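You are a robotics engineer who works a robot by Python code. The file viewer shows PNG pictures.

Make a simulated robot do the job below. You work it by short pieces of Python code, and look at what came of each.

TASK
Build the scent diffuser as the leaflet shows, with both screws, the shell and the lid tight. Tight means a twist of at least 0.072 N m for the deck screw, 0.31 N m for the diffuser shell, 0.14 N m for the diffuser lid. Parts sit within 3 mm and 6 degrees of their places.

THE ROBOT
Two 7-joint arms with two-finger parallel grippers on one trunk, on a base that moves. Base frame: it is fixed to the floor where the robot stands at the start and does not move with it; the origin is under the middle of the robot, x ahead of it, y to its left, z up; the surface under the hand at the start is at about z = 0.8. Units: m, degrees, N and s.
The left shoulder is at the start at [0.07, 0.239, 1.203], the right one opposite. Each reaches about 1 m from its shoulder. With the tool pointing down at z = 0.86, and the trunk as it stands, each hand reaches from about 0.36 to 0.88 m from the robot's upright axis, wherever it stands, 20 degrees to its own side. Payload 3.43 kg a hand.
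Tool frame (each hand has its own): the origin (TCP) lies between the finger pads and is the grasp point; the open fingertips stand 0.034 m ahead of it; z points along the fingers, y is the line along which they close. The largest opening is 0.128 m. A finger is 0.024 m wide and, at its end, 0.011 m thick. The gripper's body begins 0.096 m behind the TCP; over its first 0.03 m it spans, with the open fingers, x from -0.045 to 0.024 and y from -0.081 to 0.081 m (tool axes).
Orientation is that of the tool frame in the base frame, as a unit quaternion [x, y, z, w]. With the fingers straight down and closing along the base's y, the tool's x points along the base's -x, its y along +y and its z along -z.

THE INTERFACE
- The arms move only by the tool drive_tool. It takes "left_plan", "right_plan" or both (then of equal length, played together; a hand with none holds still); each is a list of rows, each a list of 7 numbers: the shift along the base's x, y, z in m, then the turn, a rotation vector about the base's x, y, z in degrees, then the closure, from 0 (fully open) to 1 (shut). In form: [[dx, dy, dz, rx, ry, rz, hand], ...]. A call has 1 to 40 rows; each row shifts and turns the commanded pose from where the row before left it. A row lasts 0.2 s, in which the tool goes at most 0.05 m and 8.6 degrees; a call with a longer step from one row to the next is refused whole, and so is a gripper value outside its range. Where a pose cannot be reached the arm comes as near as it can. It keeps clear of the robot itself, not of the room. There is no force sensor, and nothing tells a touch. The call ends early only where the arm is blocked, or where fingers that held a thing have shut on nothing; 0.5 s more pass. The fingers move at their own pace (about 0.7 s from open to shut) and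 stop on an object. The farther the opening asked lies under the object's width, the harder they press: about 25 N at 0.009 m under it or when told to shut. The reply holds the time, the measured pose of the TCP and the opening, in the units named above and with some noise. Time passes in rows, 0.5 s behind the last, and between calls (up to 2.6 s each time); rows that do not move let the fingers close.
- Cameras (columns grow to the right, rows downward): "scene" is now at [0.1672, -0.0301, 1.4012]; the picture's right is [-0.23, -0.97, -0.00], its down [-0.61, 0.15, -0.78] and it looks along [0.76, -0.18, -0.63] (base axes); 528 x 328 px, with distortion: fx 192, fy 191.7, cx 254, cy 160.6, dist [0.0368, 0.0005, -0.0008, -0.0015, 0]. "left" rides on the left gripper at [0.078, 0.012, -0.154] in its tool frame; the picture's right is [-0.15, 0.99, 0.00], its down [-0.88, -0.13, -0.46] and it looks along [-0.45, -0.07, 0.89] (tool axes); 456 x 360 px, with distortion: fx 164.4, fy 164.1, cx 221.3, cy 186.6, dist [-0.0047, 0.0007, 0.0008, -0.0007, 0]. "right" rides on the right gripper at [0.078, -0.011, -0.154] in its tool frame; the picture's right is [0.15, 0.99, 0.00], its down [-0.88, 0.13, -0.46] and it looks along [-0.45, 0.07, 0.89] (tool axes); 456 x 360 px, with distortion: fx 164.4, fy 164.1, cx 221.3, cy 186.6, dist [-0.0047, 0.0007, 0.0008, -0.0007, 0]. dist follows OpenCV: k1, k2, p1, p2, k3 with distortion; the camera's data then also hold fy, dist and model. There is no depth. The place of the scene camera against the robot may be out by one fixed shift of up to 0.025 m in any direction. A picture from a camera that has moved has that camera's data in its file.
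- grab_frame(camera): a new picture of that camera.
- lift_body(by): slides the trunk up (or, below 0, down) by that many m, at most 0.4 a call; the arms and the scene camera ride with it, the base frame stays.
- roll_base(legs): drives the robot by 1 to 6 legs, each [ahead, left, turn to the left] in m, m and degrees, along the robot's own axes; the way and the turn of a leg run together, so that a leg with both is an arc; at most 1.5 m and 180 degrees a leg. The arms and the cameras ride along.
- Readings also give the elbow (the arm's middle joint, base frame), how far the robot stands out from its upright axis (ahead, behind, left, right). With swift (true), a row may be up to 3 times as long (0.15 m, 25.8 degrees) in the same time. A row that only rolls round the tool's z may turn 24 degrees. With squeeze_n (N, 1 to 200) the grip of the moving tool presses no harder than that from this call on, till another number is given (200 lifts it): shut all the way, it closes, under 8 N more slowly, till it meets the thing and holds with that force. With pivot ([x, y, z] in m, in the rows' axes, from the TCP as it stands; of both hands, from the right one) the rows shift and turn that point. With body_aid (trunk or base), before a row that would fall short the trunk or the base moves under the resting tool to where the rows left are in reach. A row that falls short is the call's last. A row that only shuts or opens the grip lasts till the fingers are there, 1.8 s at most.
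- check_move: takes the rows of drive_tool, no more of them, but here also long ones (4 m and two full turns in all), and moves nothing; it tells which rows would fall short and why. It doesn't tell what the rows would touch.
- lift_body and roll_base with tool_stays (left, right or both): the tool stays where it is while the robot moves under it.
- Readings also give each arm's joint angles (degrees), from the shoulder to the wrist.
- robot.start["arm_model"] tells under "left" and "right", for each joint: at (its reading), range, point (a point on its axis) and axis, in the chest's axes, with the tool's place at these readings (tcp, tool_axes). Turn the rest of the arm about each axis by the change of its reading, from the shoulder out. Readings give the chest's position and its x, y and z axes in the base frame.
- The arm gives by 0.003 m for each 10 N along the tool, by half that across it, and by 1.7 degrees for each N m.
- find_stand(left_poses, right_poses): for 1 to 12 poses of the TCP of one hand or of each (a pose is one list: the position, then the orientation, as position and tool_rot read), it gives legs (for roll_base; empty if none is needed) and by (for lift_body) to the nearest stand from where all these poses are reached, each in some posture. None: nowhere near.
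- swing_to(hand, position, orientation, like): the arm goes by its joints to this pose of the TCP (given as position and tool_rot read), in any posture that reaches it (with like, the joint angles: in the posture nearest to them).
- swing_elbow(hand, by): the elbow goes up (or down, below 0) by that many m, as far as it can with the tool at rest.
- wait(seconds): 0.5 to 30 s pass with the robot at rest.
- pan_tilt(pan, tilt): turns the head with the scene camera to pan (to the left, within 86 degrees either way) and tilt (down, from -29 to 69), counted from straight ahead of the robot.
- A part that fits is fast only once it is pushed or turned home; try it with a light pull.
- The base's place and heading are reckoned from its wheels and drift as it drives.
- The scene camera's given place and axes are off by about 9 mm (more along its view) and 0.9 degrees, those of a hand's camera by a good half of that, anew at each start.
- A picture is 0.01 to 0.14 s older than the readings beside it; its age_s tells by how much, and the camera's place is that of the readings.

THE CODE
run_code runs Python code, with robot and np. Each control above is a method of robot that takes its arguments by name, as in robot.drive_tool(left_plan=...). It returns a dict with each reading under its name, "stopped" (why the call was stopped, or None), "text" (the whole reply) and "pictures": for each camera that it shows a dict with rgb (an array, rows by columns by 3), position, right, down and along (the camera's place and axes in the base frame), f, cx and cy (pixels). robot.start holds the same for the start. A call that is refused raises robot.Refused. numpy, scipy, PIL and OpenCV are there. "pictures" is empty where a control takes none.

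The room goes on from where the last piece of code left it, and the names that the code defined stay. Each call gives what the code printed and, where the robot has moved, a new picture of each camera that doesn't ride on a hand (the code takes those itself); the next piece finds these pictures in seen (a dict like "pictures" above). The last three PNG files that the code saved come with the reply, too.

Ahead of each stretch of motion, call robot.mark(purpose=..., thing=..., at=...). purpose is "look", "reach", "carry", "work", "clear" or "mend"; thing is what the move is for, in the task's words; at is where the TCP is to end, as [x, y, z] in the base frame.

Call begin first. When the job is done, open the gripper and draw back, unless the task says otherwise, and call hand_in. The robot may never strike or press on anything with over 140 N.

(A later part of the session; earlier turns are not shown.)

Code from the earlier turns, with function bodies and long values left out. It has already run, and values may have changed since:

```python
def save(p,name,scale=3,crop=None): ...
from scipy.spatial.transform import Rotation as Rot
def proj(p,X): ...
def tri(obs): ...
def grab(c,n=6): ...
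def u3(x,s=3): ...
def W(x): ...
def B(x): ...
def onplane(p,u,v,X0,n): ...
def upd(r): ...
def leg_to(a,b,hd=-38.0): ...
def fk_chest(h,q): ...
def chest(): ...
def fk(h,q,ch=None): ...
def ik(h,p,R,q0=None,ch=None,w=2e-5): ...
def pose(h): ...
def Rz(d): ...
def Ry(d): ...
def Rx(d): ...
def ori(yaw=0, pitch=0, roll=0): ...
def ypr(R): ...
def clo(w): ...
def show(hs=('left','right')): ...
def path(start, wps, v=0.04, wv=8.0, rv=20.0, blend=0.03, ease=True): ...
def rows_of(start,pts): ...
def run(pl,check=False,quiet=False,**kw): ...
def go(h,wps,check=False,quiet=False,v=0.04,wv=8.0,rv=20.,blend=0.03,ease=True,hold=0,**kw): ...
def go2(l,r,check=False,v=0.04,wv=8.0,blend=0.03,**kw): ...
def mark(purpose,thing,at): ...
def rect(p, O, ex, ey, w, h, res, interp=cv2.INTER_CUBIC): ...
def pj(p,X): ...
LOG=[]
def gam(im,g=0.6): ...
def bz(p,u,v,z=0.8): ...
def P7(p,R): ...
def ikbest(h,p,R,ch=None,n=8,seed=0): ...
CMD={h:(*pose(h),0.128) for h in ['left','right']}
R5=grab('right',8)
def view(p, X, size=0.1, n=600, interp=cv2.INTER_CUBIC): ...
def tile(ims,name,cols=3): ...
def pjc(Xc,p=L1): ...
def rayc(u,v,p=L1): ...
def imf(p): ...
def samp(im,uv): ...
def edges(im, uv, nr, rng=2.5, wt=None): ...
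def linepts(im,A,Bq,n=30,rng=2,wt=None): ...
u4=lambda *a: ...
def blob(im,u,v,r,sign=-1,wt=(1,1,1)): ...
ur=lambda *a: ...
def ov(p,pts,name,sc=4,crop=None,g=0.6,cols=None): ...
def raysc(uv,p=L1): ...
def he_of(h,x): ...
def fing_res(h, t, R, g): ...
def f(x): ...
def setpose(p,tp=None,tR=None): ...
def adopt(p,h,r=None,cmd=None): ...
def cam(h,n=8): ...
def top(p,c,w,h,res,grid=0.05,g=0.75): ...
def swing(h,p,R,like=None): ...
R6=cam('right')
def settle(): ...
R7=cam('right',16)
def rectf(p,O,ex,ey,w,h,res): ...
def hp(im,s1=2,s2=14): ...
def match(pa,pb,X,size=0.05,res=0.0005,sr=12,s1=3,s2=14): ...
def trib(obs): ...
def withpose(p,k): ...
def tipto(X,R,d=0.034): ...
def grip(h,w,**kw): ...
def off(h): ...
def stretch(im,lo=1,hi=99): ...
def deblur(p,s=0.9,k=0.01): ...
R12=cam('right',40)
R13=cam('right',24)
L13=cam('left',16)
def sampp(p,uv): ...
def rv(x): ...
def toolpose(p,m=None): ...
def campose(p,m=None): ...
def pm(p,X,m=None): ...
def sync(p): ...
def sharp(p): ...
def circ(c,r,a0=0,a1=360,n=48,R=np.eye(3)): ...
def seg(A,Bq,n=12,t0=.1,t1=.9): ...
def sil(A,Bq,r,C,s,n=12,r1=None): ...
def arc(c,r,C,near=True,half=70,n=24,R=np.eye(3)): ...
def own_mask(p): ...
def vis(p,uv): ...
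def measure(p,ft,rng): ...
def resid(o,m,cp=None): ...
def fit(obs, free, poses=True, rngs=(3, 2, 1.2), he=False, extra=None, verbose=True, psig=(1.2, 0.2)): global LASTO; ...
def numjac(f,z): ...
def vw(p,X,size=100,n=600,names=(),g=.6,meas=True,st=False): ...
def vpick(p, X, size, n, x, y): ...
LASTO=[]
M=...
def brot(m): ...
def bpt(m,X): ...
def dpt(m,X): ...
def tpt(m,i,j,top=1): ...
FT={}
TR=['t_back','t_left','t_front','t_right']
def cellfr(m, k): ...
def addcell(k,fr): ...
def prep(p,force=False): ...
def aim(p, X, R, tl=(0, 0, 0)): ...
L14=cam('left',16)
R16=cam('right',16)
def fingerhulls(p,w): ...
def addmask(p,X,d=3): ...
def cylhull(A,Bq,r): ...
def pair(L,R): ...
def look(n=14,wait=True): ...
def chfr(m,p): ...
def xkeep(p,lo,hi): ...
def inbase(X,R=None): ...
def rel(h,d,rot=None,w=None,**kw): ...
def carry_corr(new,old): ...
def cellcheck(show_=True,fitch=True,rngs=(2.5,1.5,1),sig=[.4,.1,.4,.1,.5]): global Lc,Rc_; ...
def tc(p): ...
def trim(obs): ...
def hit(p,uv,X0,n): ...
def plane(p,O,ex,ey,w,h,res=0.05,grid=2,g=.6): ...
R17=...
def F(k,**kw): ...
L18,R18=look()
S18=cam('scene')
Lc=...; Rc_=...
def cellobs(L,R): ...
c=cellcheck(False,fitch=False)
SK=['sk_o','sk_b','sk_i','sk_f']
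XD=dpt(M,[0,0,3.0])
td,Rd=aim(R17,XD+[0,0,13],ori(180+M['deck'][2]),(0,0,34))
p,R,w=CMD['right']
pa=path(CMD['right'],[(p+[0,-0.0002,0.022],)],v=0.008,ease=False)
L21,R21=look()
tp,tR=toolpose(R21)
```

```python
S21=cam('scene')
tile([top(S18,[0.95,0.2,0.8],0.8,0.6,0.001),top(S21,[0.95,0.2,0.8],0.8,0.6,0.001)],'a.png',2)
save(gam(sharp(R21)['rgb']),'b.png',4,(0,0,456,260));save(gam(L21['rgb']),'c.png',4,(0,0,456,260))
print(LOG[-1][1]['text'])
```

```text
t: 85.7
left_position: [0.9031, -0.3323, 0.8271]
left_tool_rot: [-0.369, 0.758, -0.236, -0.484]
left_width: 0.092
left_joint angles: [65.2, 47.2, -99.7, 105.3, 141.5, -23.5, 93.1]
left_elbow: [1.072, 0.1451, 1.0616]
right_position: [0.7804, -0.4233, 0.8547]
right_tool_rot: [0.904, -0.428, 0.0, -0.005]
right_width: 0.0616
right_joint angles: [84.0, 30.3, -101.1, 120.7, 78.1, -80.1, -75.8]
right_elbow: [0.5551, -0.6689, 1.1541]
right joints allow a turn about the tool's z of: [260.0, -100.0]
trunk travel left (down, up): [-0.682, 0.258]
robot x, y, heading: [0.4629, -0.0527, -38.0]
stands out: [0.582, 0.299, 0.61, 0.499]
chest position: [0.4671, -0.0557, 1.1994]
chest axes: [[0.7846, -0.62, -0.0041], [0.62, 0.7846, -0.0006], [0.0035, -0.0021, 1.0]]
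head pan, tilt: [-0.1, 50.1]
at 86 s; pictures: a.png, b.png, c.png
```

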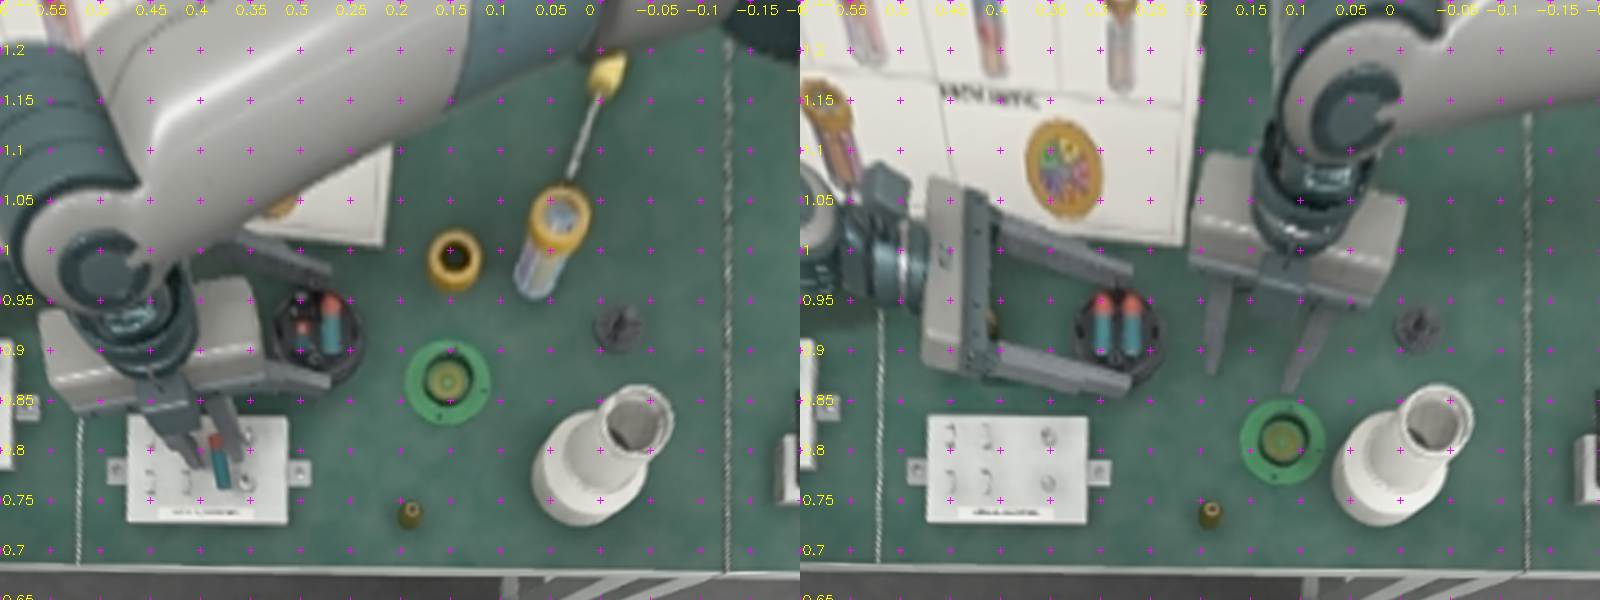

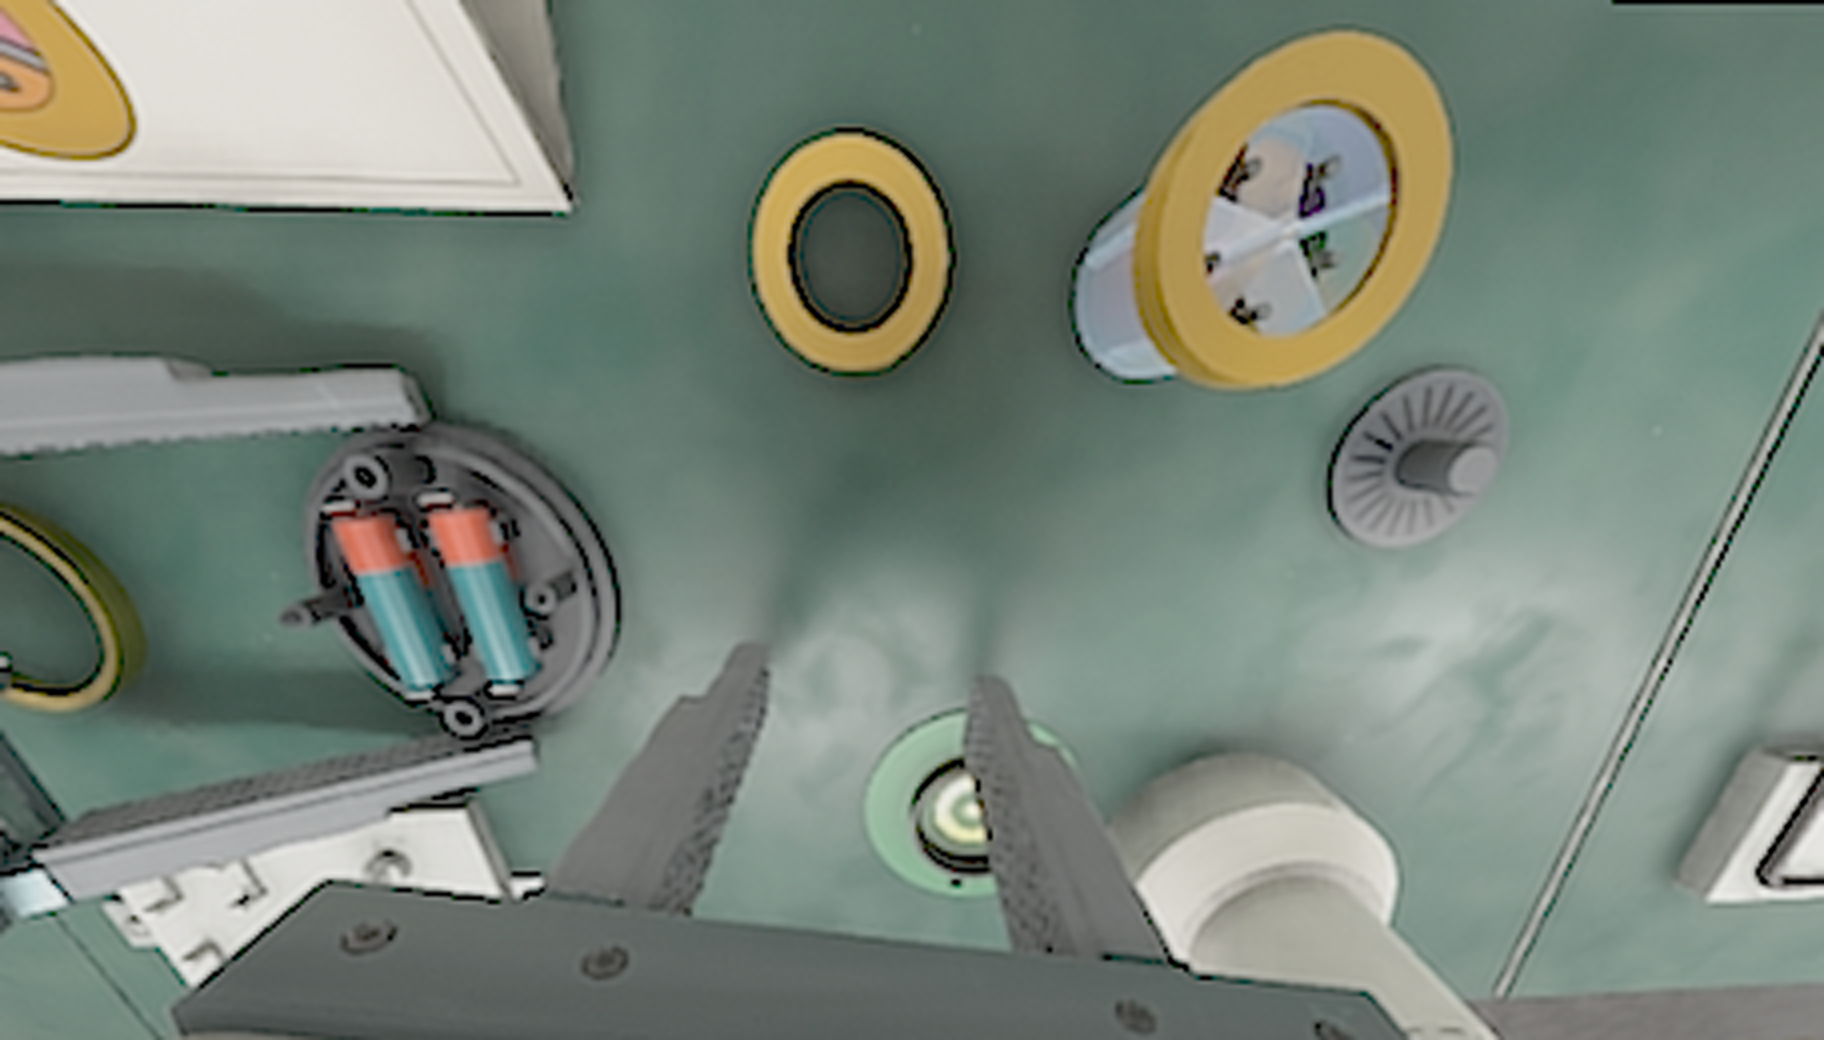

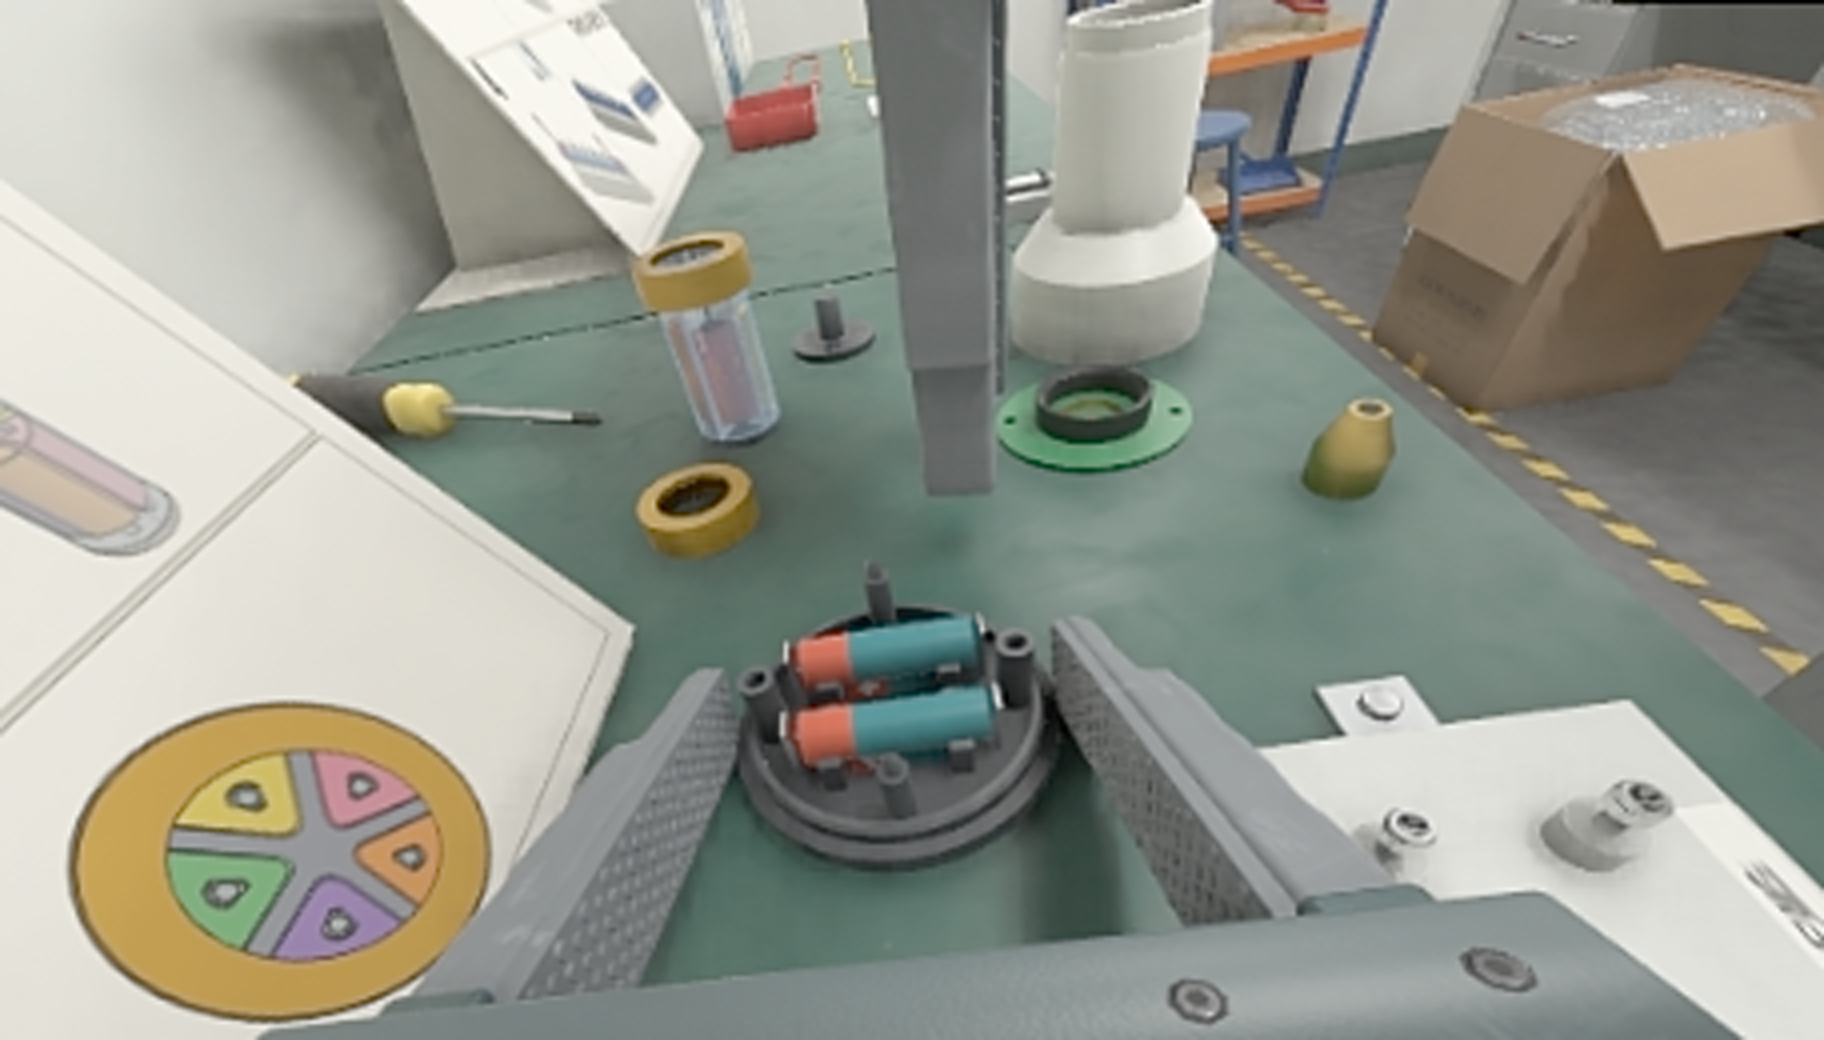

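```python
X,r=trim([(L21,u4(1175,410)),(R21,u4(956,881))]);print(X,r)
Y=hit(L21,u4(1008,421),[0,0,803],np.array([0,0,1.]));print(Y)
M['deck']=np.array([(X[0]+Y[0])/2,(X[1]+Y[1])/2,-12.7])
M['sh']=np.array([787.,16.,0,0,0]);M['shs']=np.array([46.5,33,29,115,27.5])
def spt(m,X): return np.array([m['sh'][0],m['sh'][1],m['zt']+m['sh'][2]])+np.array(X,float)@rv([m['sh'][3],m['sh'][4],0]).T
def srot(m): return rv([m['sh'][3],m['sh'][4],0])
FT['sh_b']=dict(f=lambda m,C,p:arc(spt(m,[0,0,0]),m['shs'][0],C,True,70,30,srot(m)),wt=(1,1,1),abs=True,th=15)
FT['sh_t']=dict(f=lambda m,C,p:arc(spt(m,[0,0,m['shs'][3]]),m['shs'][4],C,False,80,24,srot(m)),wt=(-1,-1,-1),th=30)
for s,n in((1,'a'),(-1,'b')):
    FT['sh_n'+n]=dict(f=lambda m,C,p,s=s:sil(spt(m,[0,0,75]),spt(m,[0,0,103]),m['shs'][2],C,s),wt=(1,1,1),abs=True,th=30)
    FT['sh_w'+n]=dict(f=lambda m,C,p,s=s:sil(spt(m,[0,0,4]),spt(m,[0,0,27]),m['shs'][0],C,s),wt=(1,1,1),abs=True,th=30)
SH=['sh_b','sh_t','sh_na','sh_nb','sh_wa','sh_wb']
prep(R5);fit([(p,SH) for p in(L13,R12,R6)],dict(sh=[4,4,.01,.01,.01],shs=[2,1,2,6,2]),poses=False,rngs=(5,2.5,1.5))
carry_corr((L21,),(Lc,));pair(L21,R21)
fit([(L21,['or_o','or_i','dk_o','dk_h','b_h','t_right','t_front']+SK),(R21,['or_o','or_i','dk_o','dk_h','b_h']+SK)],dict(deck=[4,4,4],base=[2,2,.3,1,.3,.3]),rngs=(3,1.5,1))
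tile([vw(p,spt(M,[0,0,55]),170,600,SH) for p in(L13,R12,R6)],'a.png')
```

```text
[787.5297 121.6882 803.1147] [array([-0.1,  0.1]), array([0. , 0.1])]
[854.7937 107.3971 803.    ]
sh [789.43  19.12   0.    -0.     0.  ] +- [0.08 0.07 0.01 0.01 0.01]
shs [ 46.13  33.    28.86 111.99  26.69] +- [0.07 1.   0.09 0.18 0.18]
P3 left sh_b:20/0.33 sh_t:24/0.17 sh_na:12/0.21 sh_nb:12/0.11 sh_wa:12/0.13 sh_wb:11/0.20
P5 right sh_b:25/0.11 sh_t:0/0.00 sh_na:9/0.10 sh_nb:0/0.00 sh_wa:12/0.13 sh_wb:10/0.23
P8 right sh_b:30/0.07 sh_t:24/0.13 sh_na:11/0.18 sh_nb:11/0.05 sh_wa:12/0.26 sh_wb:12/0.14
deck [820.32 114.39 -12.5 ] +- [0.22 0.26 1.04]
base [915.72 271.37  -0.07   0.2   -0.12   0.06] +- [0.28 0.29 0.21 0.23 0.3  0.2 ]
P53 [-0.29 -0.27 -0.37  0.    0.1   0.01] +- [0.3  0.2  0.22 0.09 0.06 0.09]
P54 [ 1.66  1.21  0.66 -0.02  0.07  0.01] +- [0.21 0.23 0.27 0.17 0.15 0.09]
P53 left or_o:24/0.11 or_i:24/0.11 dk_o:35/0.08 dk_h:2/0.11 b_h:2/0.08 t_right:9/0.11 t_front:6/0.02 sk_o:13/0.37 sk_b:24/0.08 sk_i:20/0.18 sk_f:24/0.11
P54 right or_o:24/0.06 or_i:24/0.10 dk_o:20/0.10 dk_h:0/0.00 b_h:2/0.04 sk_o:10/0.22 sk_b:10/0.03 sk_i:6/0.37 sk_f:9/0.05
at 86 s; pictures: a.png
```

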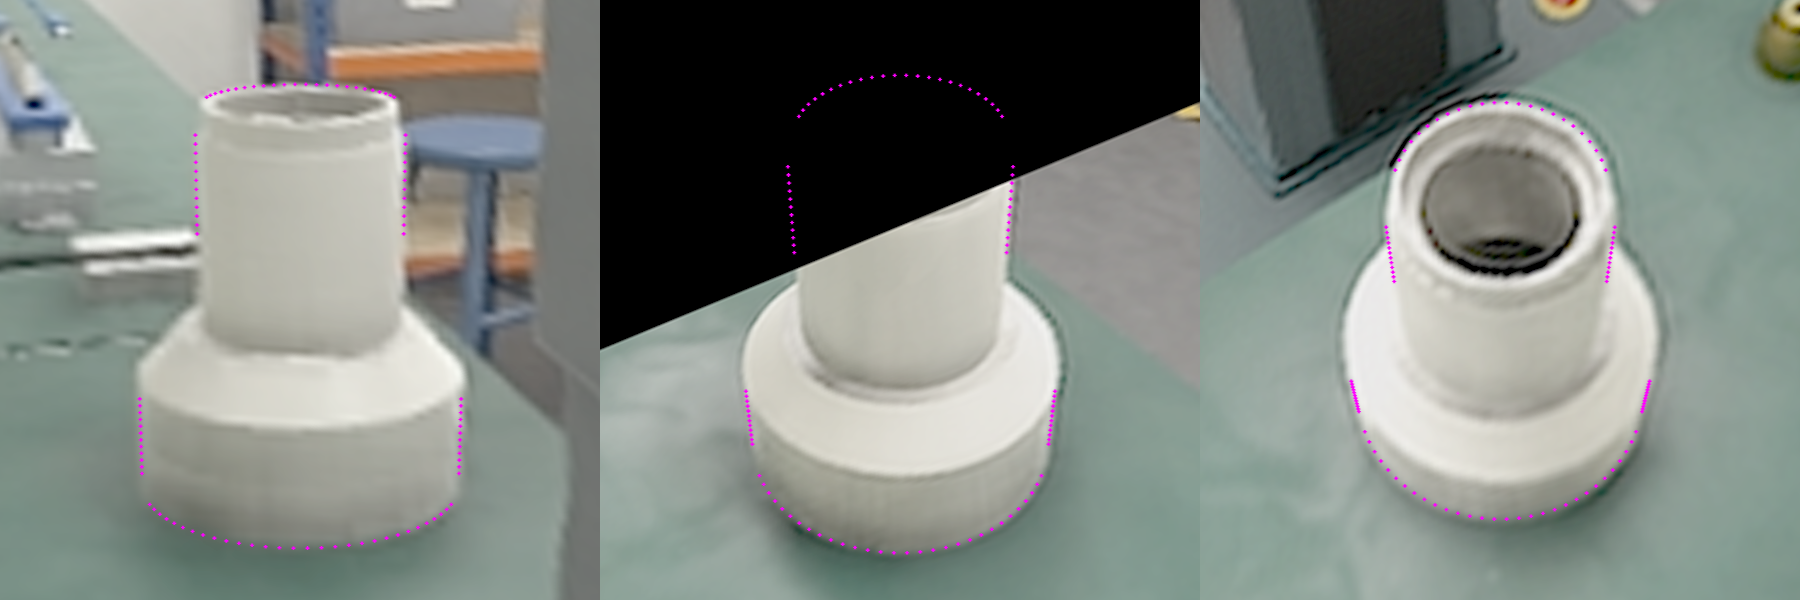

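```python
XD=dpt(M,[0,0,2.8])
td,Rd=aim(R21,XD+[0,0,12],ori(180-12.6),(0,0,34));td[2]+=0.001
mark('mend','deck',td-[0,0,0.012])
go('right',[((td+CMD['right'][0])/2+[0,0,0.006],),(td,Rd,0.059)],v=0.025)
L22,R22=look();carry_corr((L22,),(L21,))
fit([(R22,['or_o','or_i','dk_o','dk_g','dk_h','b_h']+SK+TR)],dict(deck=[1,1,2]),rngs=(3,1.5,1))
XD=dpt(M,[0,0,2.8]);tp,tR=toolpose(R22);e=tp+tR[:,2]*34-XD;print(e,ypr(tR),tc(R22))
ok=[o for o in LASTO if o['n']=='dk_g'][0];assert ok['ok'].sum()>18 and np.abs(e[:2]).max()<3.5
mark('reach','deck',td-[0,0,0.012])
rel('right',-e,v=0.007);L23,R23=look(10)
fit([(R23,['or_o','or_i','dk_o','dk_g','dk_h','b_h']+SK+TR)],{},rngs=(3,1.5,1),verbose=False)
tp,tR=toolpose(R23);e=tp+tR[:,2]*34-XD;print(e,ypr(tR),tc(R23))
save(vw(R23,XD,110,800,SK+['dk_o','dk_h']),'a.png',1)
```

```text
right t 88.0 p [0.8209 0.1145 0.8514] ypr [167.18  -0.     0.  ] w 0.0587 | meas-cmd mm [ 1.  -0.2  1.2] deg [ 0.11  0.38 -0.17] q [83.0, 35.2, -102.6, 131.5, 74.3, -81.5, -69.5]
deck [820.17 114.18 -12.42] +- [0.28 0.28 0.39]
P57 [ 1.11 -0.53  2.02  0.02 -0.15  0.04] +- [0.26 0.3  0.37 0.12 0.11 0.07]
P57 right or_o:0/0.00 or_i:7/0.39 dk_o:19/0.06 dk_g:24/0.29 dk_h:2/0.14 b_h:2/0.13 sk_o:24/0.32 sk_b:24/0.30 sk_i:24/0.09 sk_f:24/0.13 t_back:11/0.12 t_left:0/0.00 t_front:0/0.00 t_right:9/0.04
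[ 2.0532 -0.1395 13.7007] [167.2211  -0.1469  -0.0532] [ 2.2 -0.7  3.3]
right t 89.7 p [0.8192 0.1141 0.836 ] ypr [167.33  -0.41  -0.2 ] w 0.0587 | meas-cmd mm [ 1.4 -0.8 -0.5] deg [ 0.21 -0.07 -0.02] q [81.4, 35.0, -103.7, 131.2, 71.6, -81.0, -69.1]
[ 0.404  -0.1303 -1.5123] [167.2629  -0.4913  -0.0694] [ 2.4 -0.8  1.8]
at 90 s; pictures: scene, a.png
```

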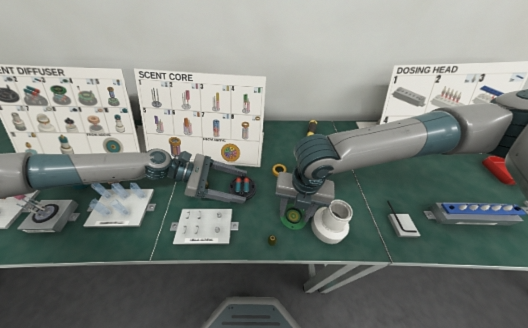

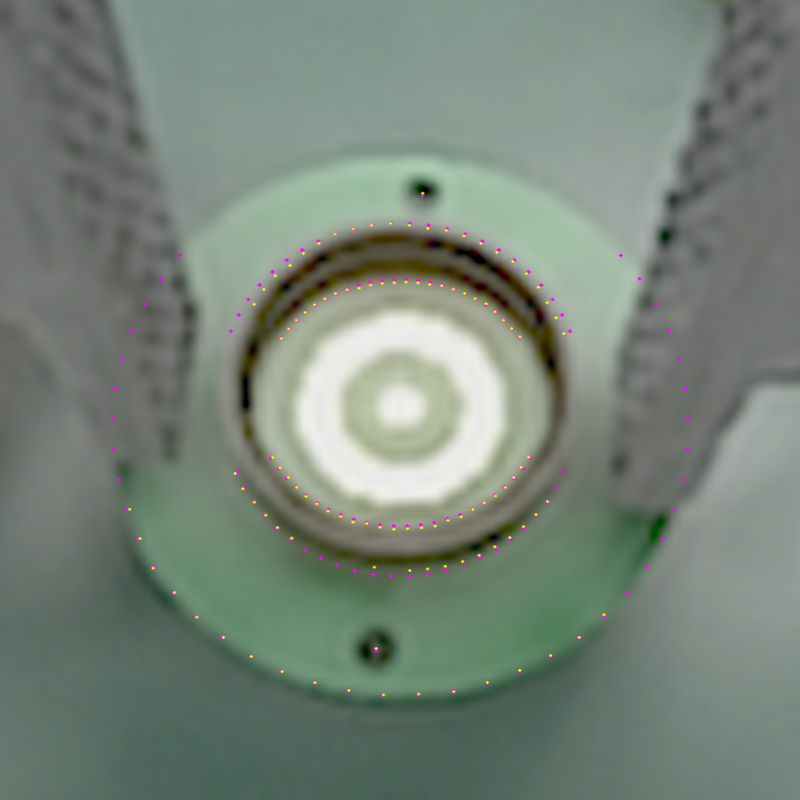

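```python
rel('right',[0,0,1.6],w=0.052);grip('right',0)
mark('carry','deck',bpt(M,[0,0,70])/1000)
tq=(bpt(M,[0,0,44+34+6])-[0.6,-0.9,1.2])/1000;Rq=ori(180.0,0.2)
go('right',[(CMD['right'][0]+[0,0.004,0.05],),([0.89,0.23,0.90],Rq),(tq+[0,0,0.008],),(tq,)],v=0.03)
L24,R24=look();carry_corr((L24,),(L21,));pair(L24,R24)
# the deck as a free body
M['dp']=np.r_[bpt(M,[0,0,47]),0,0,0]
def drot(m): return Rz(m['dp'][3])@rv([m['dp'][4],m['dp'][5],0])
def dpt(m,X): return m['dp'][:3]+np.array(X,float)@drot(m).T
FT['dk_o']['f']=lambda m,C,p:arc(dpt(m,[0,0,0]),m['dk'][1],C,True,130,40,drot(m))
tile([vw(p,bpt(M,[0,0,30]),120,800,['b_h','dk_o','dk_h']) for p in(L24,R24)],'a.png',2)
```

```text
right t 90.9 p [0.8191 0.1144 0.8384] ypr [167.23  -0.36  -0.04] w 0.0514 | meas-cmd mm [ 1.3 -0.5  0.3] deg [ 0.08  0.02 -0.12] q [81.5, 35.0, -103.5, 131.3, 71.9, -81.1, -69.0]
right t 91.9 p [0.819  0.1142 0.8388] ypr [167.33  -0.26   0.01] w 0.047 | meas-cmd mm [ 1.1 -0.6  0.7] deg [ 0.05  0.13 -0.02] q [81.6, 35.0, -103.5, 131.2, 72.1, -81.2, -69.1]
right t 94.2 p [0.9158 0.273  0.8834] ypr [179.72   0.07   0.15] w 0.047 | meas-cmd mm [0.6 0.5 1.3] deg [-0.15 -0.13 -0.28] q [86.4, 12.7, -98.1, 104.2, 84.2, -82.4, -87.8]
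at 95 s; pictures: scene, a.png
```

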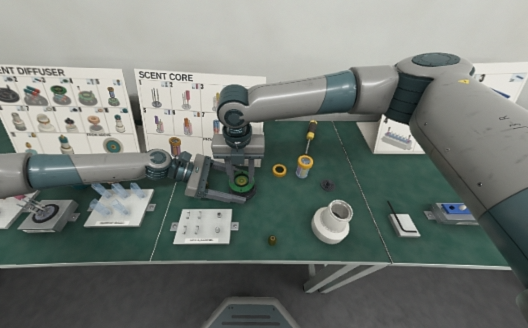

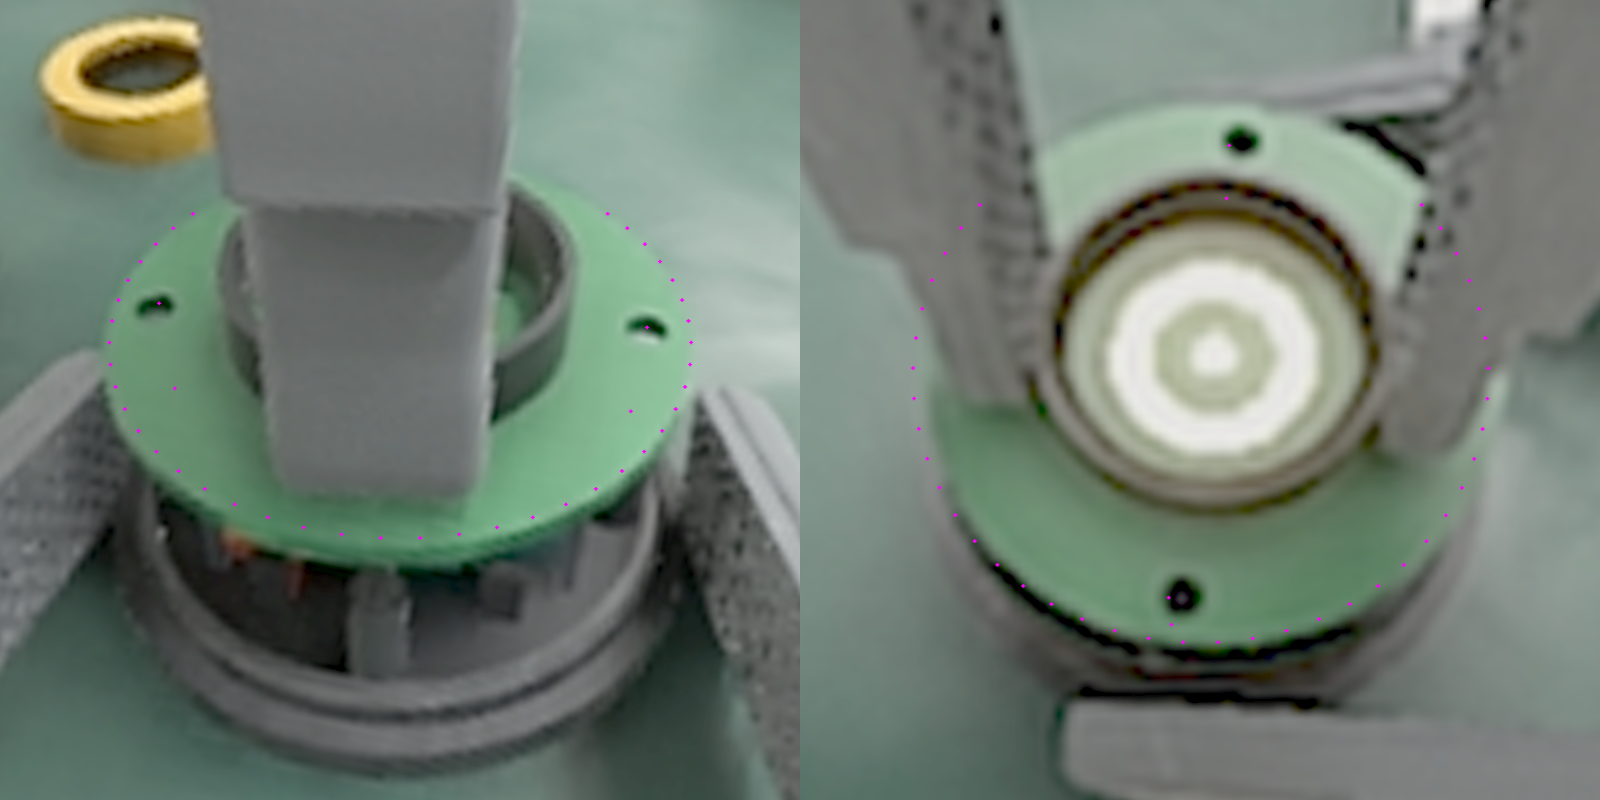

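```python
M['co']=np.array([980.,67,0,0,0]);M['cos']=np.array([86.,23.3,15.8,19.5,13.3])
def crot(m): return rv([m['co'][3],m['co'][4],0])
def cpt(m,X): return np.array([m['co'][0],m['co'][1],m['zt']+m['co'][2]])+np.array(X,float)@crot(m).T
FT['co_o']=dict(f=lambda m,C,p:arc(cpt(m,[0,0,m['cos'][0]]),m['cos'][1],C,False,85,30,crot(m)),wt=(-1,0,1))
FT['co_i']=dict(f=lambda m,C,p:arc(cpt(m,[0,0,m['cos'][0]]),m['cos'][2],C,True,70,20,crot(m)),wt=(1,0,-1))
FT['co_l']=dict(f=lambda m,C,p:arc(cpt(m,[0,0,m['cos'][0]-m['cos'][4]]),m['cos'][1],C,True,70,24,crot(m)),wt=(-1,0,1))
FT['co_b']=dict(f=lambda m,C,p:arc(cpt(m,[0,0,0]),m['cos'][3],C,True,70,24,crot(m)),wt=(0,.5,-1),th=5)
CO=['co_o','co_i','co_l','co_b']
X,r=trim([(L21,u4(692,257)),(R21,u4(1297,220))]);print(X,r);M['co'][:2]=X[:2];M['cos'][0]=X[2]-M['zt']
fit([(p,CO) for p in(L21,R21,L13,R7)],dict(co=[3,3,.01,.01,.01],cos=[3,1,1,2,1]),poses=False,rngs=(3,1.5,1))
def base_in_left(L):
    tp,tR=toolpose(L);return tR.T@(bpt(M,[0,0,30])-tp),tR.T@brot(M)
BIL=base_in_left(L21);print(BIL[0])
def base_follow(L):
    tp,tR=toolpose(L);R=tR@BIL[1];o=tp+tR@BIL[0]-R@[0,0,30];e=Rot.from_matrix(R).as_euler('ZYX',degrees=True)
    M['base']=np.array([o[0],o[1],o[2]-M['zt'],e[0],e[2],e[1]])
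LML=['or_o','or_i','t_right','t_front']+CO+['sh_b','sh_na','sh_nb','sh_wb'];LMR=['or_o','or_i','rg_o','rg_i','t_back']+CO
DK=['dk_o','dk_h']
def deckcheck(prev,show_=True,new=True,rngs=(3,1.5,1)):
    L,R=look() if new else prev
    if new:
        carry_corr((L,R),prev);pair(L,R);M['dp'][:3]+=toolpose(R)[0]-toolpose(prev[1])[0]
    fit([(L,LML+DK+['sk_o']),(R,LMR+DK+['dk_g','sk_f'])],dict(dp=[3,3,3,2,.5,.5]),rngs=rngs,verbose=show_);base_follow(L)
    o=inbase(dpt(M,[0,0,0]),drot(M));tp,tR=toolpose(R);print('base',M['base'],'\ndeck',o,'in hand',tR.T@(dpt(M,[0,0,0])-tp),tc(R))
    if show_: tile([vw(p,bpt(M,[0,0,30]),120,800,['b_h','b_p','dk_o','dk_h','b_bot']) for p in(L,R)],'a.png',2)
    return (L,R),o[0]
pr,c=deckcheck((L24,R24),new=False)
```

```text
[978.1861  66.0934 871.4008] [array([-0.8,  0.1]), array([-0.1,  2.3])]
co [978.31  66.7    0.    -0.     0.  ] +- [0.05 0.07 0.01 0.01 0.01]
cos [73.92 23.39 15.55 18.38 13.95] +- [0.08 0.06 0.09 0.12 0.15]
P53 left co_o:25/0.12 co_i:20/0.06 co_l:24/0.11 co_b:0/0.00
P54 right co_o:30/0.12 co_i:20/0.30 co_l:24/0.28 co_b:22/0.13
P3 left co_o:30/0.15 co_i:20/0.08 co_l:24/0.15 co_b:1/0.67
P7 right co_o:27/0.51 co_i:18/0.40 co_l:20/0.38 co_b:11/0.35
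[11.8049  0.1785 19.2695]
dp [916.17 272.65 846.96   0.39  -0.3    0.03] +- [0.22 0.2  0.27 0.42 0.35 0.28]
P60 [ 0.01 -0.43 -0.15  0.25  0.02  0.09] +- [0.25 0.19 0.19 0.06 0.06 0.06]
P61 [ 0.29 -0.57 -0.41  0.05  0.04  0.03] +- [0.23 0.19 0.23 0.08 0.12 0.06]
P60 left or_o:16/0.08 or_i:18/0.14 t_right:9/0.07 t_front:6/0.07 co_o:2/0.53 co_i:0/0.00 co_l:1/0.27 co_b:0/0.00 sh_b:28/0.12 sh_na:12/0.24 sh_nb:7/0.62 sh_wb:12/0.20 dk_o:30/0.17 dk_h:2/0.17 sk_o:5/0.67
P61 right or_o:24/0.07 or_i:24/0.09 rg_o:16/0.24 rg_i:19/0.11 t_back:0/0.00 co_o:30/0.07 co_i:20/0.11 co_l:22/0.43 co_b:9/0.54 dk_o:20/0.12 dk_h:1/0.13 dk_g:24/0.40 sk_f:23/0.09
base [915.9816 271.2799   0.1039   0.0275   0.0309  -0.0093] 
deck (array([ 0.1993,  1.3932, 47.4587]), array([ 0.3595,  0.0353, -0.3339])) in hand [ 0.3625 -0.0739 35.9311] [0.7 0.2 0.8]
at 95 s; pictures: a.png
```

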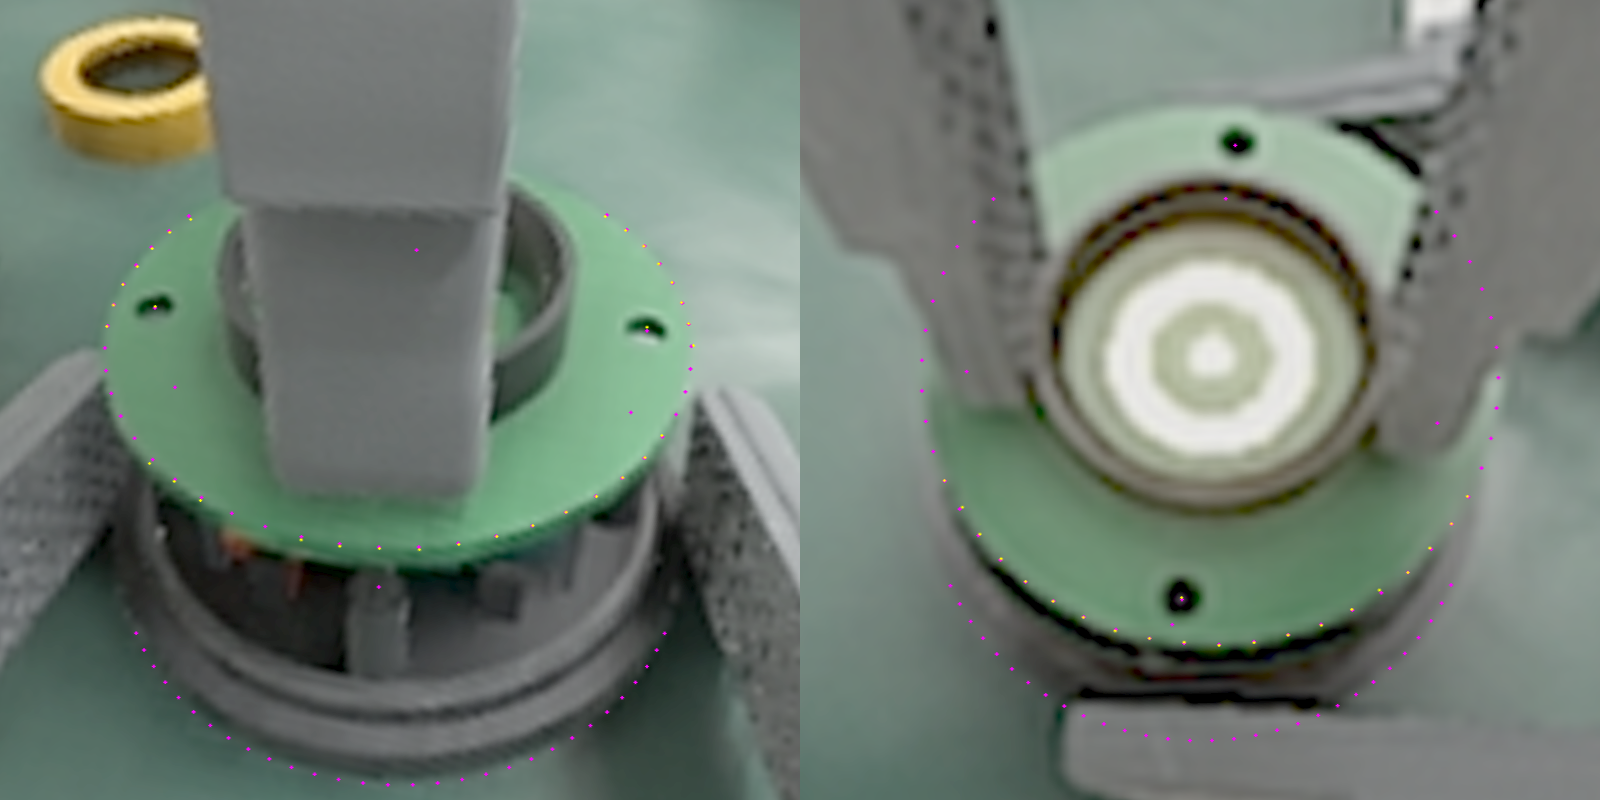

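```python
rel('right',[-0.1,-1.2,-7.5],rot=[0.2,0,-0.3],v=0.005);pr,c=deckcheck(pr,False)
if np.abs(c[:2]).max()>0.55:
    rel('right',[-c[0],-c[1],-0.5]);pr,c=deckcheck(pr,False)
tile([vw(p,bpt(M,[0,0,30]),120,800,['b_h','b_p','dk_o','dk_h','b_bot']) for p in pr],'a.png',2)
```

```text
right t 95.5 p [0.9154 0.273  0.8768] ypr [179.72   0.22  -0.29] w 0.047 | meas-cmd mm [0.3 1.8 2.2] deg [0.09 0.02 0.02] q [85.6, 12.8, -98.3, 104.1, 83.5, -81.8, -88.0]
base [915.9438 271.3589   0.0504   0.0463   0.005   -0.0167] 
deck (array([-0.0008,  1.6234, 40.084 ]), array([ 0.408 ,  0.1821, -0.3988])) in hand [ 0.3082 -0.0227 35.9905] [0.7 1.5 0.9]
right t 96.5 p [0.9158 0.2715 0.8742] ypr [179.83   0.11  -0.32] w 0.047 | meas-cmd mm [0.7 1.9 0.1] deg [ 0.12 -0.09  0.12] q [85.5, 13.1, -98.4, 104.2, 83.3, -81.7, -88.2]
base [915.8533 271.4464   0.039    0.0892  -0.0135  -0.0418] 
deck (array([ 0.8731, -0.7181, 38.8706]), array([ 0.346 ,  0.2798, -0.4784])) in hand [ 0.3477 -0.0555 35.8997] [1.3 0.9 0.1]
at 97 s; pictures: scene, a.png
```

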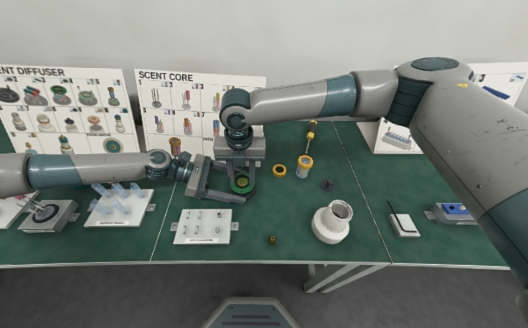

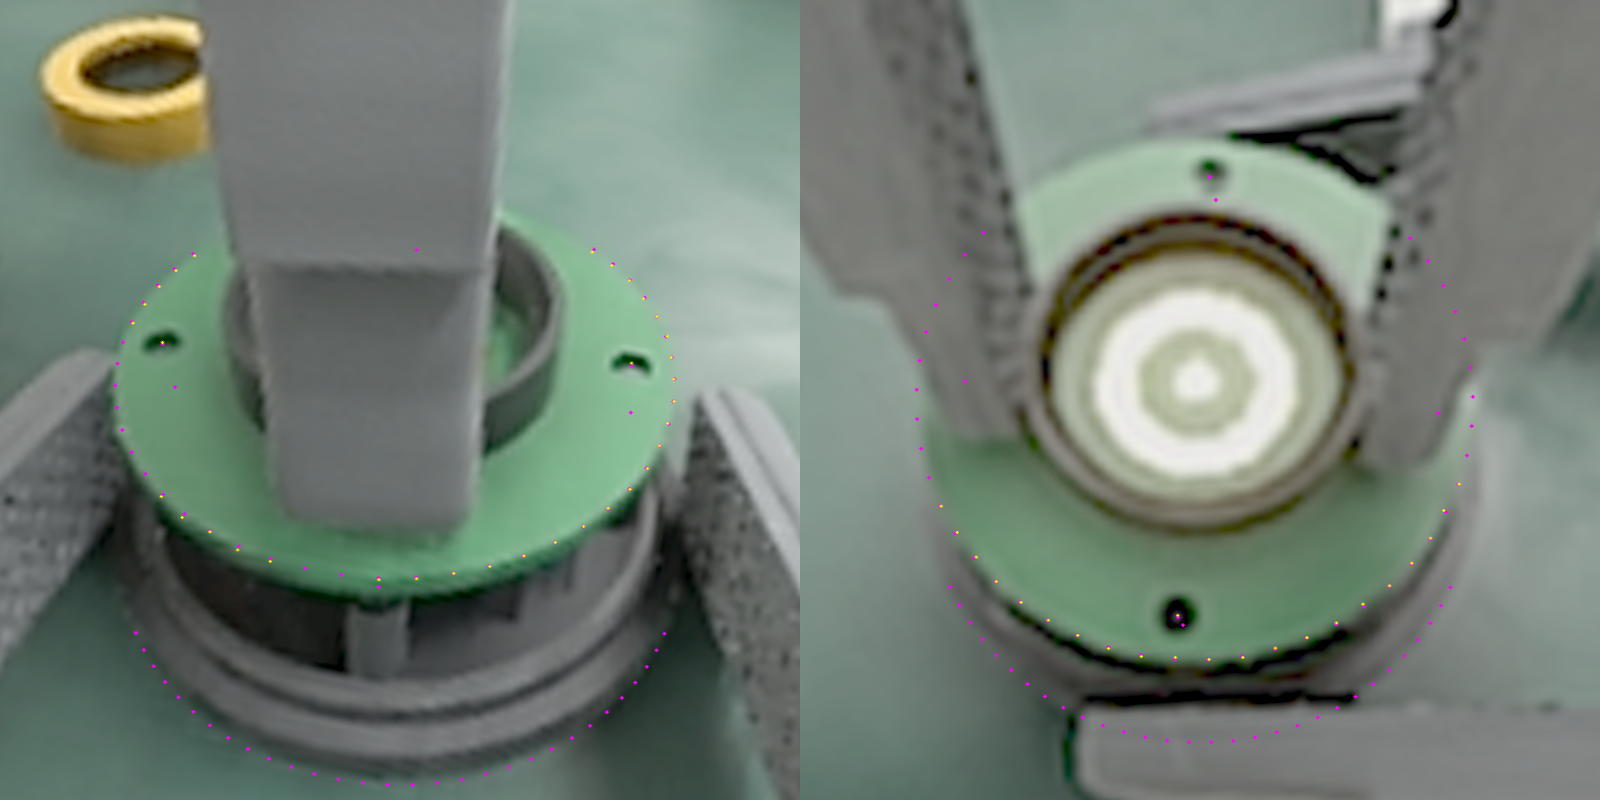

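```python
mark('work','deck',bpt(M,[0,0,69])/1000)
p,R,w=CMD['right'];R=rv([0.2,-0.1,-0.2])@R
run({'right':[(p+[-0.0005,0.0003,-z/1000],R,w) for z in(1,3,5,6.5)]});pr,c=deckcheck(pr,False)
tile([vw(p,bpt(M,[0,0,30]),120,800,['b_h','b_p','dk_o','dk_h','b_bot']) for p in pr],'a.png',2)
```

```text
right t 97.9 p [0.9149 0.271  0.8702] ypr [179.83  -0.03  -0.25] w 0.047 | meas-cmd mm [0.3 1.1 2.6] deg [-0.15 -0.13  0.32] q [85.2, 13.1, -98.7, 104.4, 82.6, -81.5, -87.9]
base [915.9489 271.5586   0.0073   0.1063   0.0336   0.0042] 
deck (array([-0.3028, -0.3169, 34.6741]), array([ 0.1706,  0.1093, -0.4128])) in hand [ 0.3324 -0.1129 35.9592] [0.7 1.2 2.4]
at 98 s; pictures: scene, a.png
```

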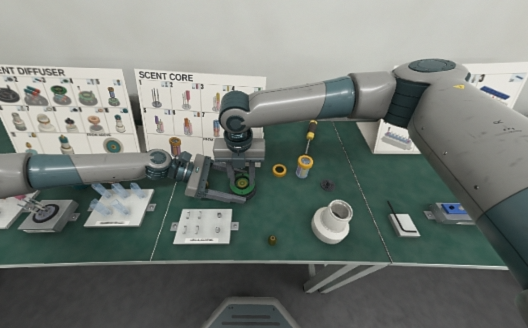

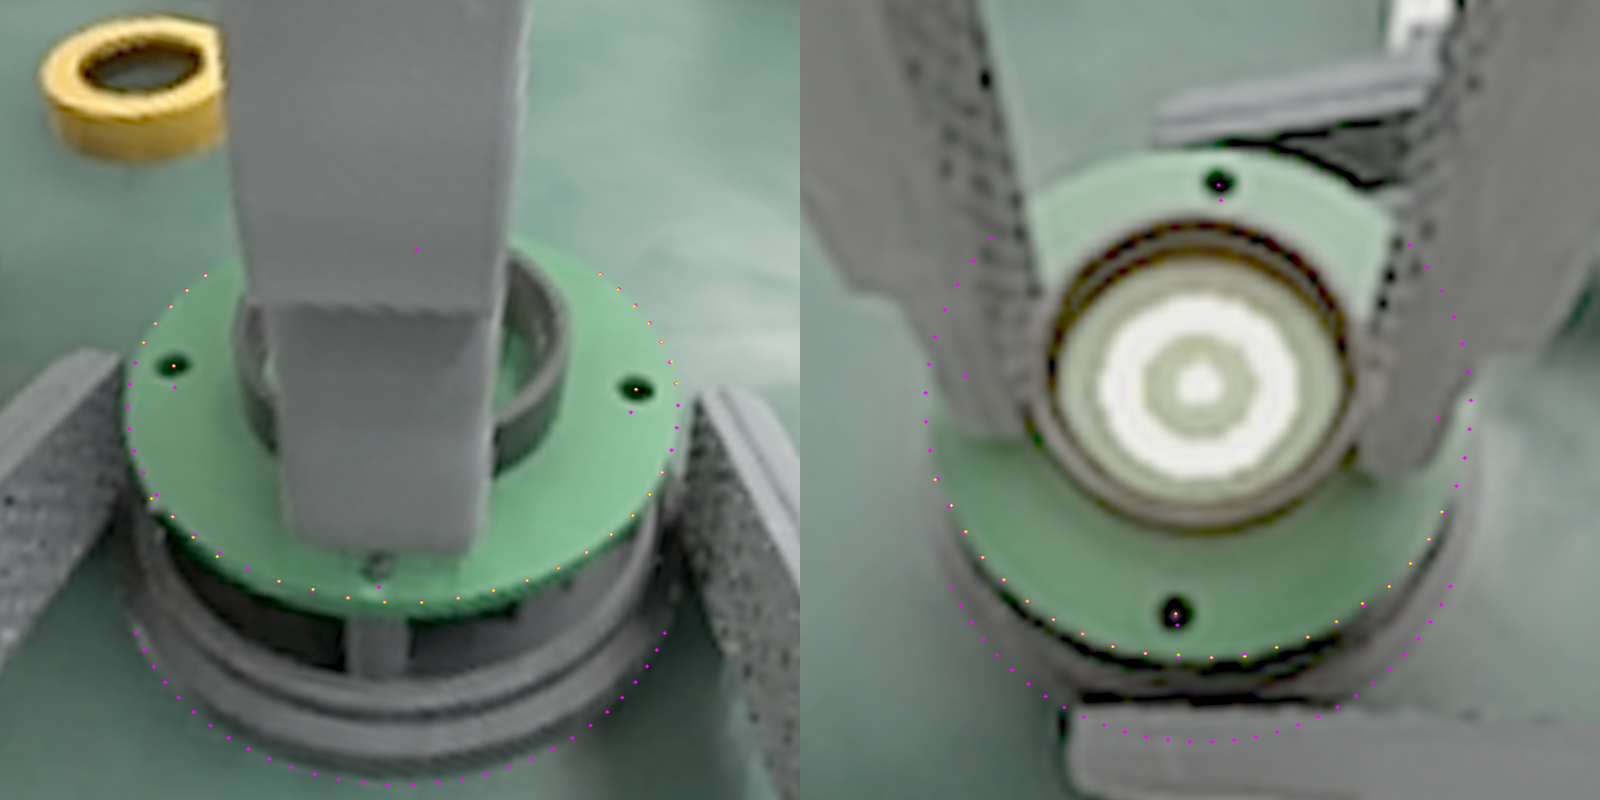

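```python
rel('right',[0,0,-3.5],v=0.003);pr,c=deckcheck(pr,False)
tile([vw(p,bpt(M,[0,0,30]),120,800,['b_h','b_p','dk_h']) for p in pr],'a.png',2)
```

```text
right t 99.0 p [0.9148 0.2715 0.8699] ypr [179.83  -0.11   0.32] w 0.0468 | meas-cmd mm [0.2 1.5 5.8] deg [-0.73 -0.21  0.32] q [85.2, 12.7, -98.8, 104.1, 82.7, -81.8, -87.9]
base [915.9177 271.5714   0.0092   0.0904   0.036   -0.0335] 
deck (array([-0.3076, -0.2686, 34.5427]), array([ 0.2678,  0.0518, -0.5153])) in hand [ 0.3448 -0.0792 35.9811] [0.6 1.5 5.8]
at 100 s; pictures: scene, a.png
```

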